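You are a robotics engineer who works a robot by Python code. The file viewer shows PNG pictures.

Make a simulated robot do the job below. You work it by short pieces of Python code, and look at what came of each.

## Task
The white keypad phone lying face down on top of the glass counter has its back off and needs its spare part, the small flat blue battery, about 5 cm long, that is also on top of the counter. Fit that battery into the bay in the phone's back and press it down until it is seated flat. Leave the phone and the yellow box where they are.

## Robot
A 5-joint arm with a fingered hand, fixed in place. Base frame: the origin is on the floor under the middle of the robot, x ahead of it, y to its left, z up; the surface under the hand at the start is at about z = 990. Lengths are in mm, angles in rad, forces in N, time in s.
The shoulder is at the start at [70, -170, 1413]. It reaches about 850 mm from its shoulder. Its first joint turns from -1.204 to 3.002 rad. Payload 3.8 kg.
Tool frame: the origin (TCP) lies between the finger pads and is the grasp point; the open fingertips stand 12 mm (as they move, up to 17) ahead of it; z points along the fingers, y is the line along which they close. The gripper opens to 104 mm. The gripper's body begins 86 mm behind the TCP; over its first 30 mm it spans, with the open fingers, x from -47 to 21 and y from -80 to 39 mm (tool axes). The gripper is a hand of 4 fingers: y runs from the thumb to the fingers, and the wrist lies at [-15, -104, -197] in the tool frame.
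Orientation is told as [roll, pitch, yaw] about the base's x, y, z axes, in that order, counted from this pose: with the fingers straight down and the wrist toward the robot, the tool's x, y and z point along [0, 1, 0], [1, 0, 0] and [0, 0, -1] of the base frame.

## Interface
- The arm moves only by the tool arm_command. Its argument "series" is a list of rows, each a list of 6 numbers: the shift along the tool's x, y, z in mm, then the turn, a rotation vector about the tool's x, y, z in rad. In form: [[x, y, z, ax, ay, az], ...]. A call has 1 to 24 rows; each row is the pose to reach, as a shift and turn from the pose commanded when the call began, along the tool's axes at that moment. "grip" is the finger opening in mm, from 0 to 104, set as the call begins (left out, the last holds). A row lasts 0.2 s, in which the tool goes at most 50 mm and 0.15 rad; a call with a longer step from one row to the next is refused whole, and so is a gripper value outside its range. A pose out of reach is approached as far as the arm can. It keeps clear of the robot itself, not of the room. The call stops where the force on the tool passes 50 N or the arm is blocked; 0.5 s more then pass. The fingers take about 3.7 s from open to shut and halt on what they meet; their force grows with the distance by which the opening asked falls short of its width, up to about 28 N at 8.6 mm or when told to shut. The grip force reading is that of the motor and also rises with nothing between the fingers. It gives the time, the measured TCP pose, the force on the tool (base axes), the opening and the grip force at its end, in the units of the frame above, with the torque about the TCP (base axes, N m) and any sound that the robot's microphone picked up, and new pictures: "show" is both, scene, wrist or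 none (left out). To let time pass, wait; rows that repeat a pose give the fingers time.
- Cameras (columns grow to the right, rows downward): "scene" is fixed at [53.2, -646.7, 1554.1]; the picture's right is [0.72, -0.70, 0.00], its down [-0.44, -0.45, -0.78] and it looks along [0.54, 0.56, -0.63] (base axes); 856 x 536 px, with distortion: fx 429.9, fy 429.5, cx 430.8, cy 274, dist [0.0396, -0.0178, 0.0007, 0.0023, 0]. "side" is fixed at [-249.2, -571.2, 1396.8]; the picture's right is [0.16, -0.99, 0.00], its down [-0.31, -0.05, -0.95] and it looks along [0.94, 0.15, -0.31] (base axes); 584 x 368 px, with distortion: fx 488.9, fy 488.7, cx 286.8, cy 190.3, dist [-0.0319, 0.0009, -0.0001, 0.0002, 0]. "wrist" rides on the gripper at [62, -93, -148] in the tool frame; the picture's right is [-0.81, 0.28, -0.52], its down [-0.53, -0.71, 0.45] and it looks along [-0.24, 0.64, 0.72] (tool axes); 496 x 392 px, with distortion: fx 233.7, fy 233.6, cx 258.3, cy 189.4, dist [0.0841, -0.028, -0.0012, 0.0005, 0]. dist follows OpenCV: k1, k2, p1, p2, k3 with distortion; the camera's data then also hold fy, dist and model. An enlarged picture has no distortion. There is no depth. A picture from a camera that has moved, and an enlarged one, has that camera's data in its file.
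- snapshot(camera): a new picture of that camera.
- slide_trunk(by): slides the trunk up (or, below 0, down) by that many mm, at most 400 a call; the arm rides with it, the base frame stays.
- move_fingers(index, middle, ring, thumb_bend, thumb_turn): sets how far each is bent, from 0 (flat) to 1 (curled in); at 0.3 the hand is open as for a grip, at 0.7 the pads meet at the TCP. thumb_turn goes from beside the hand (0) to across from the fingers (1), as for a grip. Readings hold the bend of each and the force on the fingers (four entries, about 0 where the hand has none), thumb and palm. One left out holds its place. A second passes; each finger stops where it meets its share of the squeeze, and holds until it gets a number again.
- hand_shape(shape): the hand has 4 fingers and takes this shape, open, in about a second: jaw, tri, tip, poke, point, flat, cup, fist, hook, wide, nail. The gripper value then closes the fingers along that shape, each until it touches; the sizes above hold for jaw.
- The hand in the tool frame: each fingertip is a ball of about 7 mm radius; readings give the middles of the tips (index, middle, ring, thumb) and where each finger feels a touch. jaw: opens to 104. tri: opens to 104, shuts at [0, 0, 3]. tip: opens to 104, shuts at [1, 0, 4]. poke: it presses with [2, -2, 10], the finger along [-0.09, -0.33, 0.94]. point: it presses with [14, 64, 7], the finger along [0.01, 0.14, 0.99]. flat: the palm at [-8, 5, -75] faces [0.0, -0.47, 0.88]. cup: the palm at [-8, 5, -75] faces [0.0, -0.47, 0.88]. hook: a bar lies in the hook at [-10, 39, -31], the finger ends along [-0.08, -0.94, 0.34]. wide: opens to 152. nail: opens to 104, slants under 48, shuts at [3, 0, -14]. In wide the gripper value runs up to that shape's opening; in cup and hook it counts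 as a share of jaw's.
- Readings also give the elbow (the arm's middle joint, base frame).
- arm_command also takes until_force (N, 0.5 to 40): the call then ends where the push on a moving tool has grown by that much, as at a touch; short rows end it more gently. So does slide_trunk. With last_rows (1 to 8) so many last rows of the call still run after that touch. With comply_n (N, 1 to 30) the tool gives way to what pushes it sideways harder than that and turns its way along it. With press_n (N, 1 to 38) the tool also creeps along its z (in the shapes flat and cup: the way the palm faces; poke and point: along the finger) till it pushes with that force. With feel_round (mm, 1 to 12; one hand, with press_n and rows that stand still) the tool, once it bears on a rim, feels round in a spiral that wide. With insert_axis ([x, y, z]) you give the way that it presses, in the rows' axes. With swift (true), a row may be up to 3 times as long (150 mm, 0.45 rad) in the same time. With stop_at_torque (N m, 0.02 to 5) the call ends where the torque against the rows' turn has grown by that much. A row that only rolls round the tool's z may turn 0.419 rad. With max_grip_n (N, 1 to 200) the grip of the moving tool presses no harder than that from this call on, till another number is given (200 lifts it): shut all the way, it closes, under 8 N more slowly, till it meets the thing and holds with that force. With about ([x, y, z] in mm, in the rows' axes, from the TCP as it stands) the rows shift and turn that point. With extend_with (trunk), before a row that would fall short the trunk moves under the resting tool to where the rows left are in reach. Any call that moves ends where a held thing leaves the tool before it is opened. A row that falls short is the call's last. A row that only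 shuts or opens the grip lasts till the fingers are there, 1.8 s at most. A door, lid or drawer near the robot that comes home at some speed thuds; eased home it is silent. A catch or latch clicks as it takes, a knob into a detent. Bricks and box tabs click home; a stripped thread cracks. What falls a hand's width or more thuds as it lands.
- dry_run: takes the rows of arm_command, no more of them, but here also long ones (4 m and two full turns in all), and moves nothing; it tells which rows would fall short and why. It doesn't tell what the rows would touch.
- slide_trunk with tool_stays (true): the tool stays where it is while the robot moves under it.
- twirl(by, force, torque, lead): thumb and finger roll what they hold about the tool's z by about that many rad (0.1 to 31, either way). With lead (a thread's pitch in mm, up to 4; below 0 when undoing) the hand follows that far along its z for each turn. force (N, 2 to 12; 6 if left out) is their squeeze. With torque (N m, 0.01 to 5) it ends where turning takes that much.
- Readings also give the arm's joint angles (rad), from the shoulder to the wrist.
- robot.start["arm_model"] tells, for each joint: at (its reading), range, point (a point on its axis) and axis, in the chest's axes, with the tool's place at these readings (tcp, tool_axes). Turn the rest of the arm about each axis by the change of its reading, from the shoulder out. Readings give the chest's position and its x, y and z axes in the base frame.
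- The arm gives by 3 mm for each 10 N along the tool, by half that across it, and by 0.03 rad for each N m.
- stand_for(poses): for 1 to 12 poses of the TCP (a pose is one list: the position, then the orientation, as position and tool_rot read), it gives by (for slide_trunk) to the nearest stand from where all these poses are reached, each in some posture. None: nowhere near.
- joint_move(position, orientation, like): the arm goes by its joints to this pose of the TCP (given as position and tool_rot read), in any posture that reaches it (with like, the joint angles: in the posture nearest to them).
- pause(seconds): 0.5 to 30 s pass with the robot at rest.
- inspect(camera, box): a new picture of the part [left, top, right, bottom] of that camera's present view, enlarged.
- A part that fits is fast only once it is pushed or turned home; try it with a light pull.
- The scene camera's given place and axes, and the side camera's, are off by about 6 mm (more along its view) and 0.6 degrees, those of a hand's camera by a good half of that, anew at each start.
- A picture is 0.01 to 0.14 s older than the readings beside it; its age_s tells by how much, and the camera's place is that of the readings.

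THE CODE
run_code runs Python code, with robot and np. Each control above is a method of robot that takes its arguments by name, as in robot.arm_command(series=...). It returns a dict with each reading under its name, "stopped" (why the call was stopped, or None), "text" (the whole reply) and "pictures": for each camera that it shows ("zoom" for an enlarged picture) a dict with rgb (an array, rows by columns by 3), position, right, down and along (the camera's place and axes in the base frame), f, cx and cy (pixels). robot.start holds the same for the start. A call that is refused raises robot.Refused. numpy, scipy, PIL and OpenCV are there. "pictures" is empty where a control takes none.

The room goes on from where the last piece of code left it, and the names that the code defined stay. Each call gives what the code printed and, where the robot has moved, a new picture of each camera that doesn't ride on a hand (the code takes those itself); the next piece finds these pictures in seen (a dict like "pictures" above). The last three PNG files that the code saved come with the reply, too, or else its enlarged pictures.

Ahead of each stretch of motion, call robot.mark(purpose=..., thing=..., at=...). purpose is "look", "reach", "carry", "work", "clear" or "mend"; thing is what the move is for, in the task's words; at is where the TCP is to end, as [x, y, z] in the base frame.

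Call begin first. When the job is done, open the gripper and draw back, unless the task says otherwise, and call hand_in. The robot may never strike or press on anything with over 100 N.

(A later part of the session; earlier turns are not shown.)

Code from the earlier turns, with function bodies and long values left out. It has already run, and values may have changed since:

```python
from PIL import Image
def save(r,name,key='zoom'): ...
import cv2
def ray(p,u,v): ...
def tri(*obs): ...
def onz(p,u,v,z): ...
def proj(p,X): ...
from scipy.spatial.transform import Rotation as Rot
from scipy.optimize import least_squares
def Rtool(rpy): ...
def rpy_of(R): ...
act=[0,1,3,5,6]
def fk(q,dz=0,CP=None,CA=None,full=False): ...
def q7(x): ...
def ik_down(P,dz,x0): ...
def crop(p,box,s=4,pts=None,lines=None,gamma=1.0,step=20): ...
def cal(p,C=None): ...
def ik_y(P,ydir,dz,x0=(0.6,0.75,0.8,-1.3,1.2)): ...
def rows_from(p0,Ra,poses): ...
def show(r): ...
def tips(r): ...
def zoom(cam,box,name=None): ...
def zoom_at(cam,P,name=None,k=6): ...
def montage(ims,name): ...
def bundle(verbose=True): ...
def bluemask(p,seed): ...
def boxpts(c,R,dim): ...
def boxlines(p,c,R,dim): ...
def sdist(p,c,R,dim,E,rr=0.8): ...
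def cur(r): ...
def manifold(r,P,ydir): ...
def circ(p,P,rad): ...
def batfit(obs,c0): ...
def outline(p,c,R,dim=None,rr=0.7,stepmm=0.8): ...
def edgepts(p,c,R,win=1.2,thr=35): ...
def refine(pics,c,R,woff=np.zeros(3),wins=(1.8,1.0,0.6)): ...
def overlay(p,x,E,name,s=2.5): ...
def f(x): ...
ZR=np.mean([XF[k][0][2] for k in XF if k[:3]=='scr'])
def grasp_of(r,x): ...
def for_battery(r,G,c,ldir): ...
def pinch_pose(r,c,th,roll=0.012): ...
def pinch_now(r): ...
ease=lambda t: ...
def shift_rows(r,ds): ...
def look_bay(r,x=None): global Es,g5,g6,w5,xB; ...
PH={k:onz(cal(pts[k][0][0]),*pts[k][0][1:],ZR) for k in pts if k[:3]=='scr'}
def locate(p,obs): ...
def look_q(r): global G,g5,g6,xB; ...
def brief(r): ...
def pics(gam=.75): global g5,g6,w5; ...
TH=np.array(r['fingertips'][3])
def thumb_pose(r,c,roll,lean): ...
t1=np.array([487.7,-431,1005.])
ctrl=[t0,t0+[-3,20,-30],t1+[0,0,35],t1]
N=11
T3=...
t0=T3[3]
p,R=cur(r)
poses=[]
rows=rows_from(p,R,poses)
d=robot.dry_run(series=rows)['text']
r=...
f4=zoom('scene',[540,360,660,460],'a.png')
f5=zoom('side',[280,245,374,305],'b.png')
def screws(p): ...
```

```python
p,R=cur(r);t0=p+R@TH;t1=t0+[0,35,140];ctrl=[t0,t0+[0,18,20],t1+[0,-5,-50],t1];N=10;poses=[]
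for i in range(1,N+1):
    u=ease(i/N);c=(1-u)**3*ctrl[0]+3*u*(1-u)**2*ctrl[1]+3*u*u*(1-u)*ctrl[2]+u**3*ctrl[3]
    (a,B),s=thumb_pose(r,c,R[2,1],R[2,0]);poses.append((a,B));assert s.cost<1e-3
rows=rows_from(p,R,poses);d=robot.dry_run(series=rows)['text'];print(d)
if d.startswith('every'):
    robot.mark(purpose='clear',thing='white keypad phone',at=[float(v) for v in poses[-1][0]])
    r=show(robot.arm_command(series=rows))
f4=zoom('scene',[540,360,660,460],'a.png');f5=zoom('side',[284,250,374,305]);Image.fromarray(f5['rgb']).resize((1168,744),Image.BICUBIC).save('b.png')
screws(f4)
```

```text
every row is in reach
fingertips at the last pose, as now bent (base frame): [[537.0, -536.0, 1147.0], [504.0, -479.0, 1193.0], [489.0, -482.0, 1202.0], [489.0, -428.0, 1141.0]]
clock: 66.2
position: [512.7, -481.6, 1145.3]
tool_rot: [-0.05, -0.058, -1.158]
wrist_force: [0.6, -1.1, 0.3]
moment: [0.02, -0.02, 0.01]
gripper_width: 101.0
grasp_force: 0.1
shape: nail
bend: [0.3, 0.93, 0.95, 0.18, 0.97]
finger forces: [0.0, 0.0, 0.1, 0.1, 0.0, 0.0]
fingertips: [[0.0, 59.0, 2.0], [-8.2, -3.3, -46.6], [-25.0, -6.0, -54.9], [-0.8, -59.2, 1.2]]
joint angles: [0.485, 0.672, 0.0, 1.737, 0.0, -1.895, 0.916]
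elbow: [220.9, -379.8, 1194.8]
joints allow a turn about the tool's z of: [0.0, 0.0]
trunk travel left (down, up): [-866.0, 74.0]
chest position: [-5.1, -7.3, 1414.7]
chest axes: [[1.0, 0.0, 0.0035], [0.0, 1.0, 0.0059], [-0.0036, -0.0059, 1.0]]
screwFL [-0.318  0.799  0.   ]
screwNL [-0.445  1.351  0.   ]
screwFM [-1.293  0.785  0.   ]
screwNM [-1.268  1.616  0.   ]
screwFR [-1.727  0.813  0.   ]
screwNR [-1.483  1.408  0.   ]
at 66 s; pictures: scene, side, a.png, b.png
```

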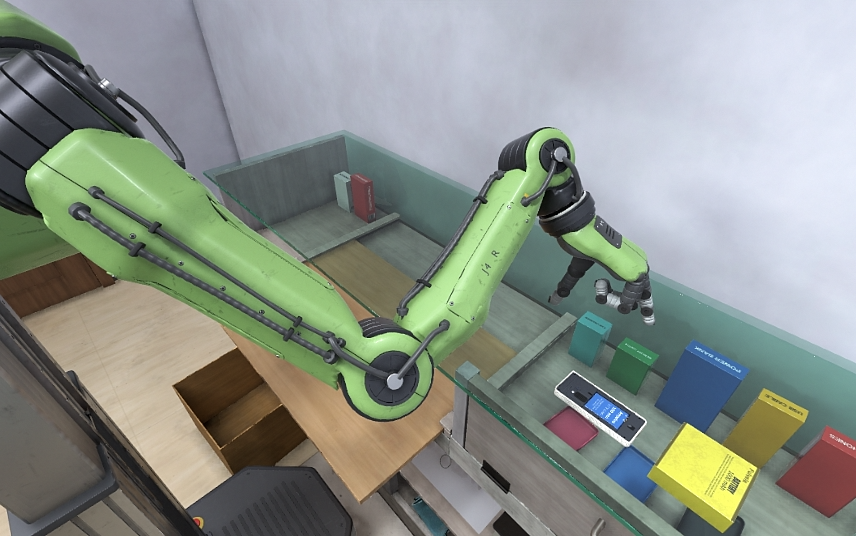

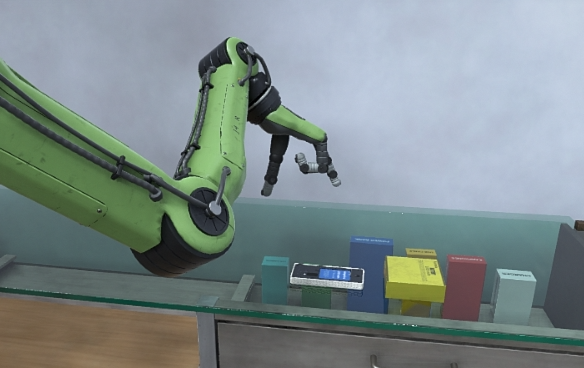

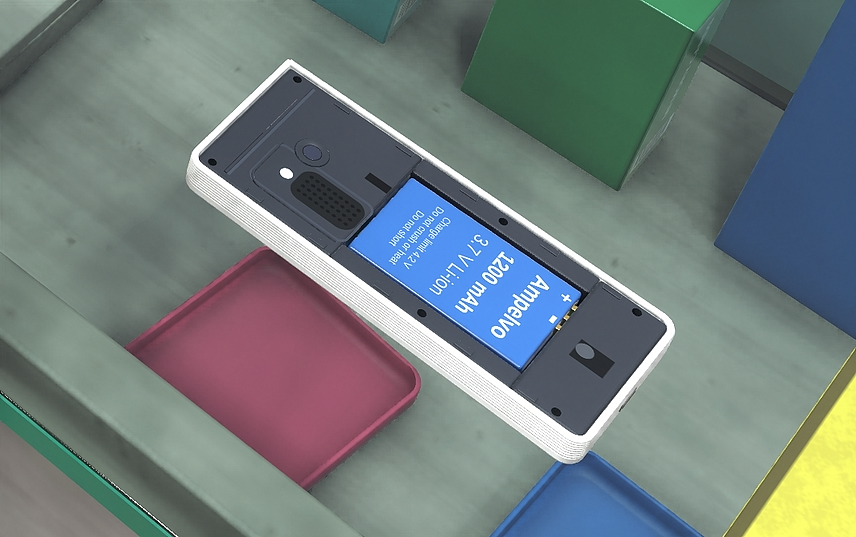

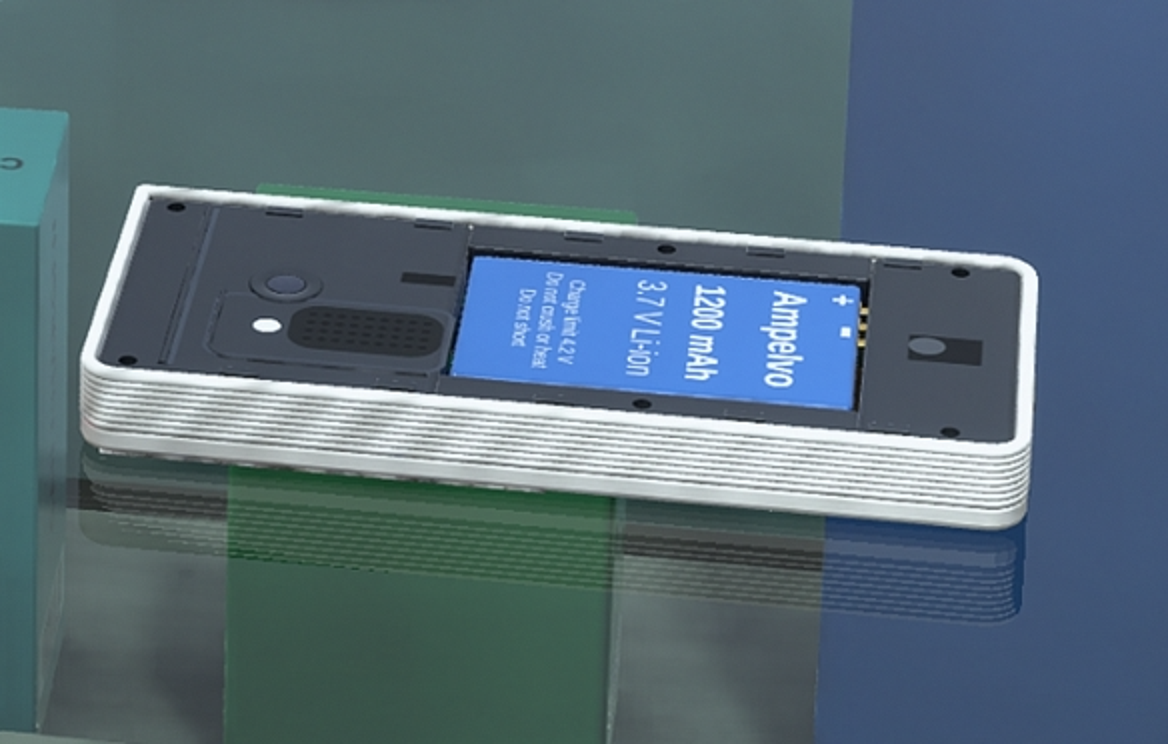

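Request:
hand_in()

```text
Handed in.
```

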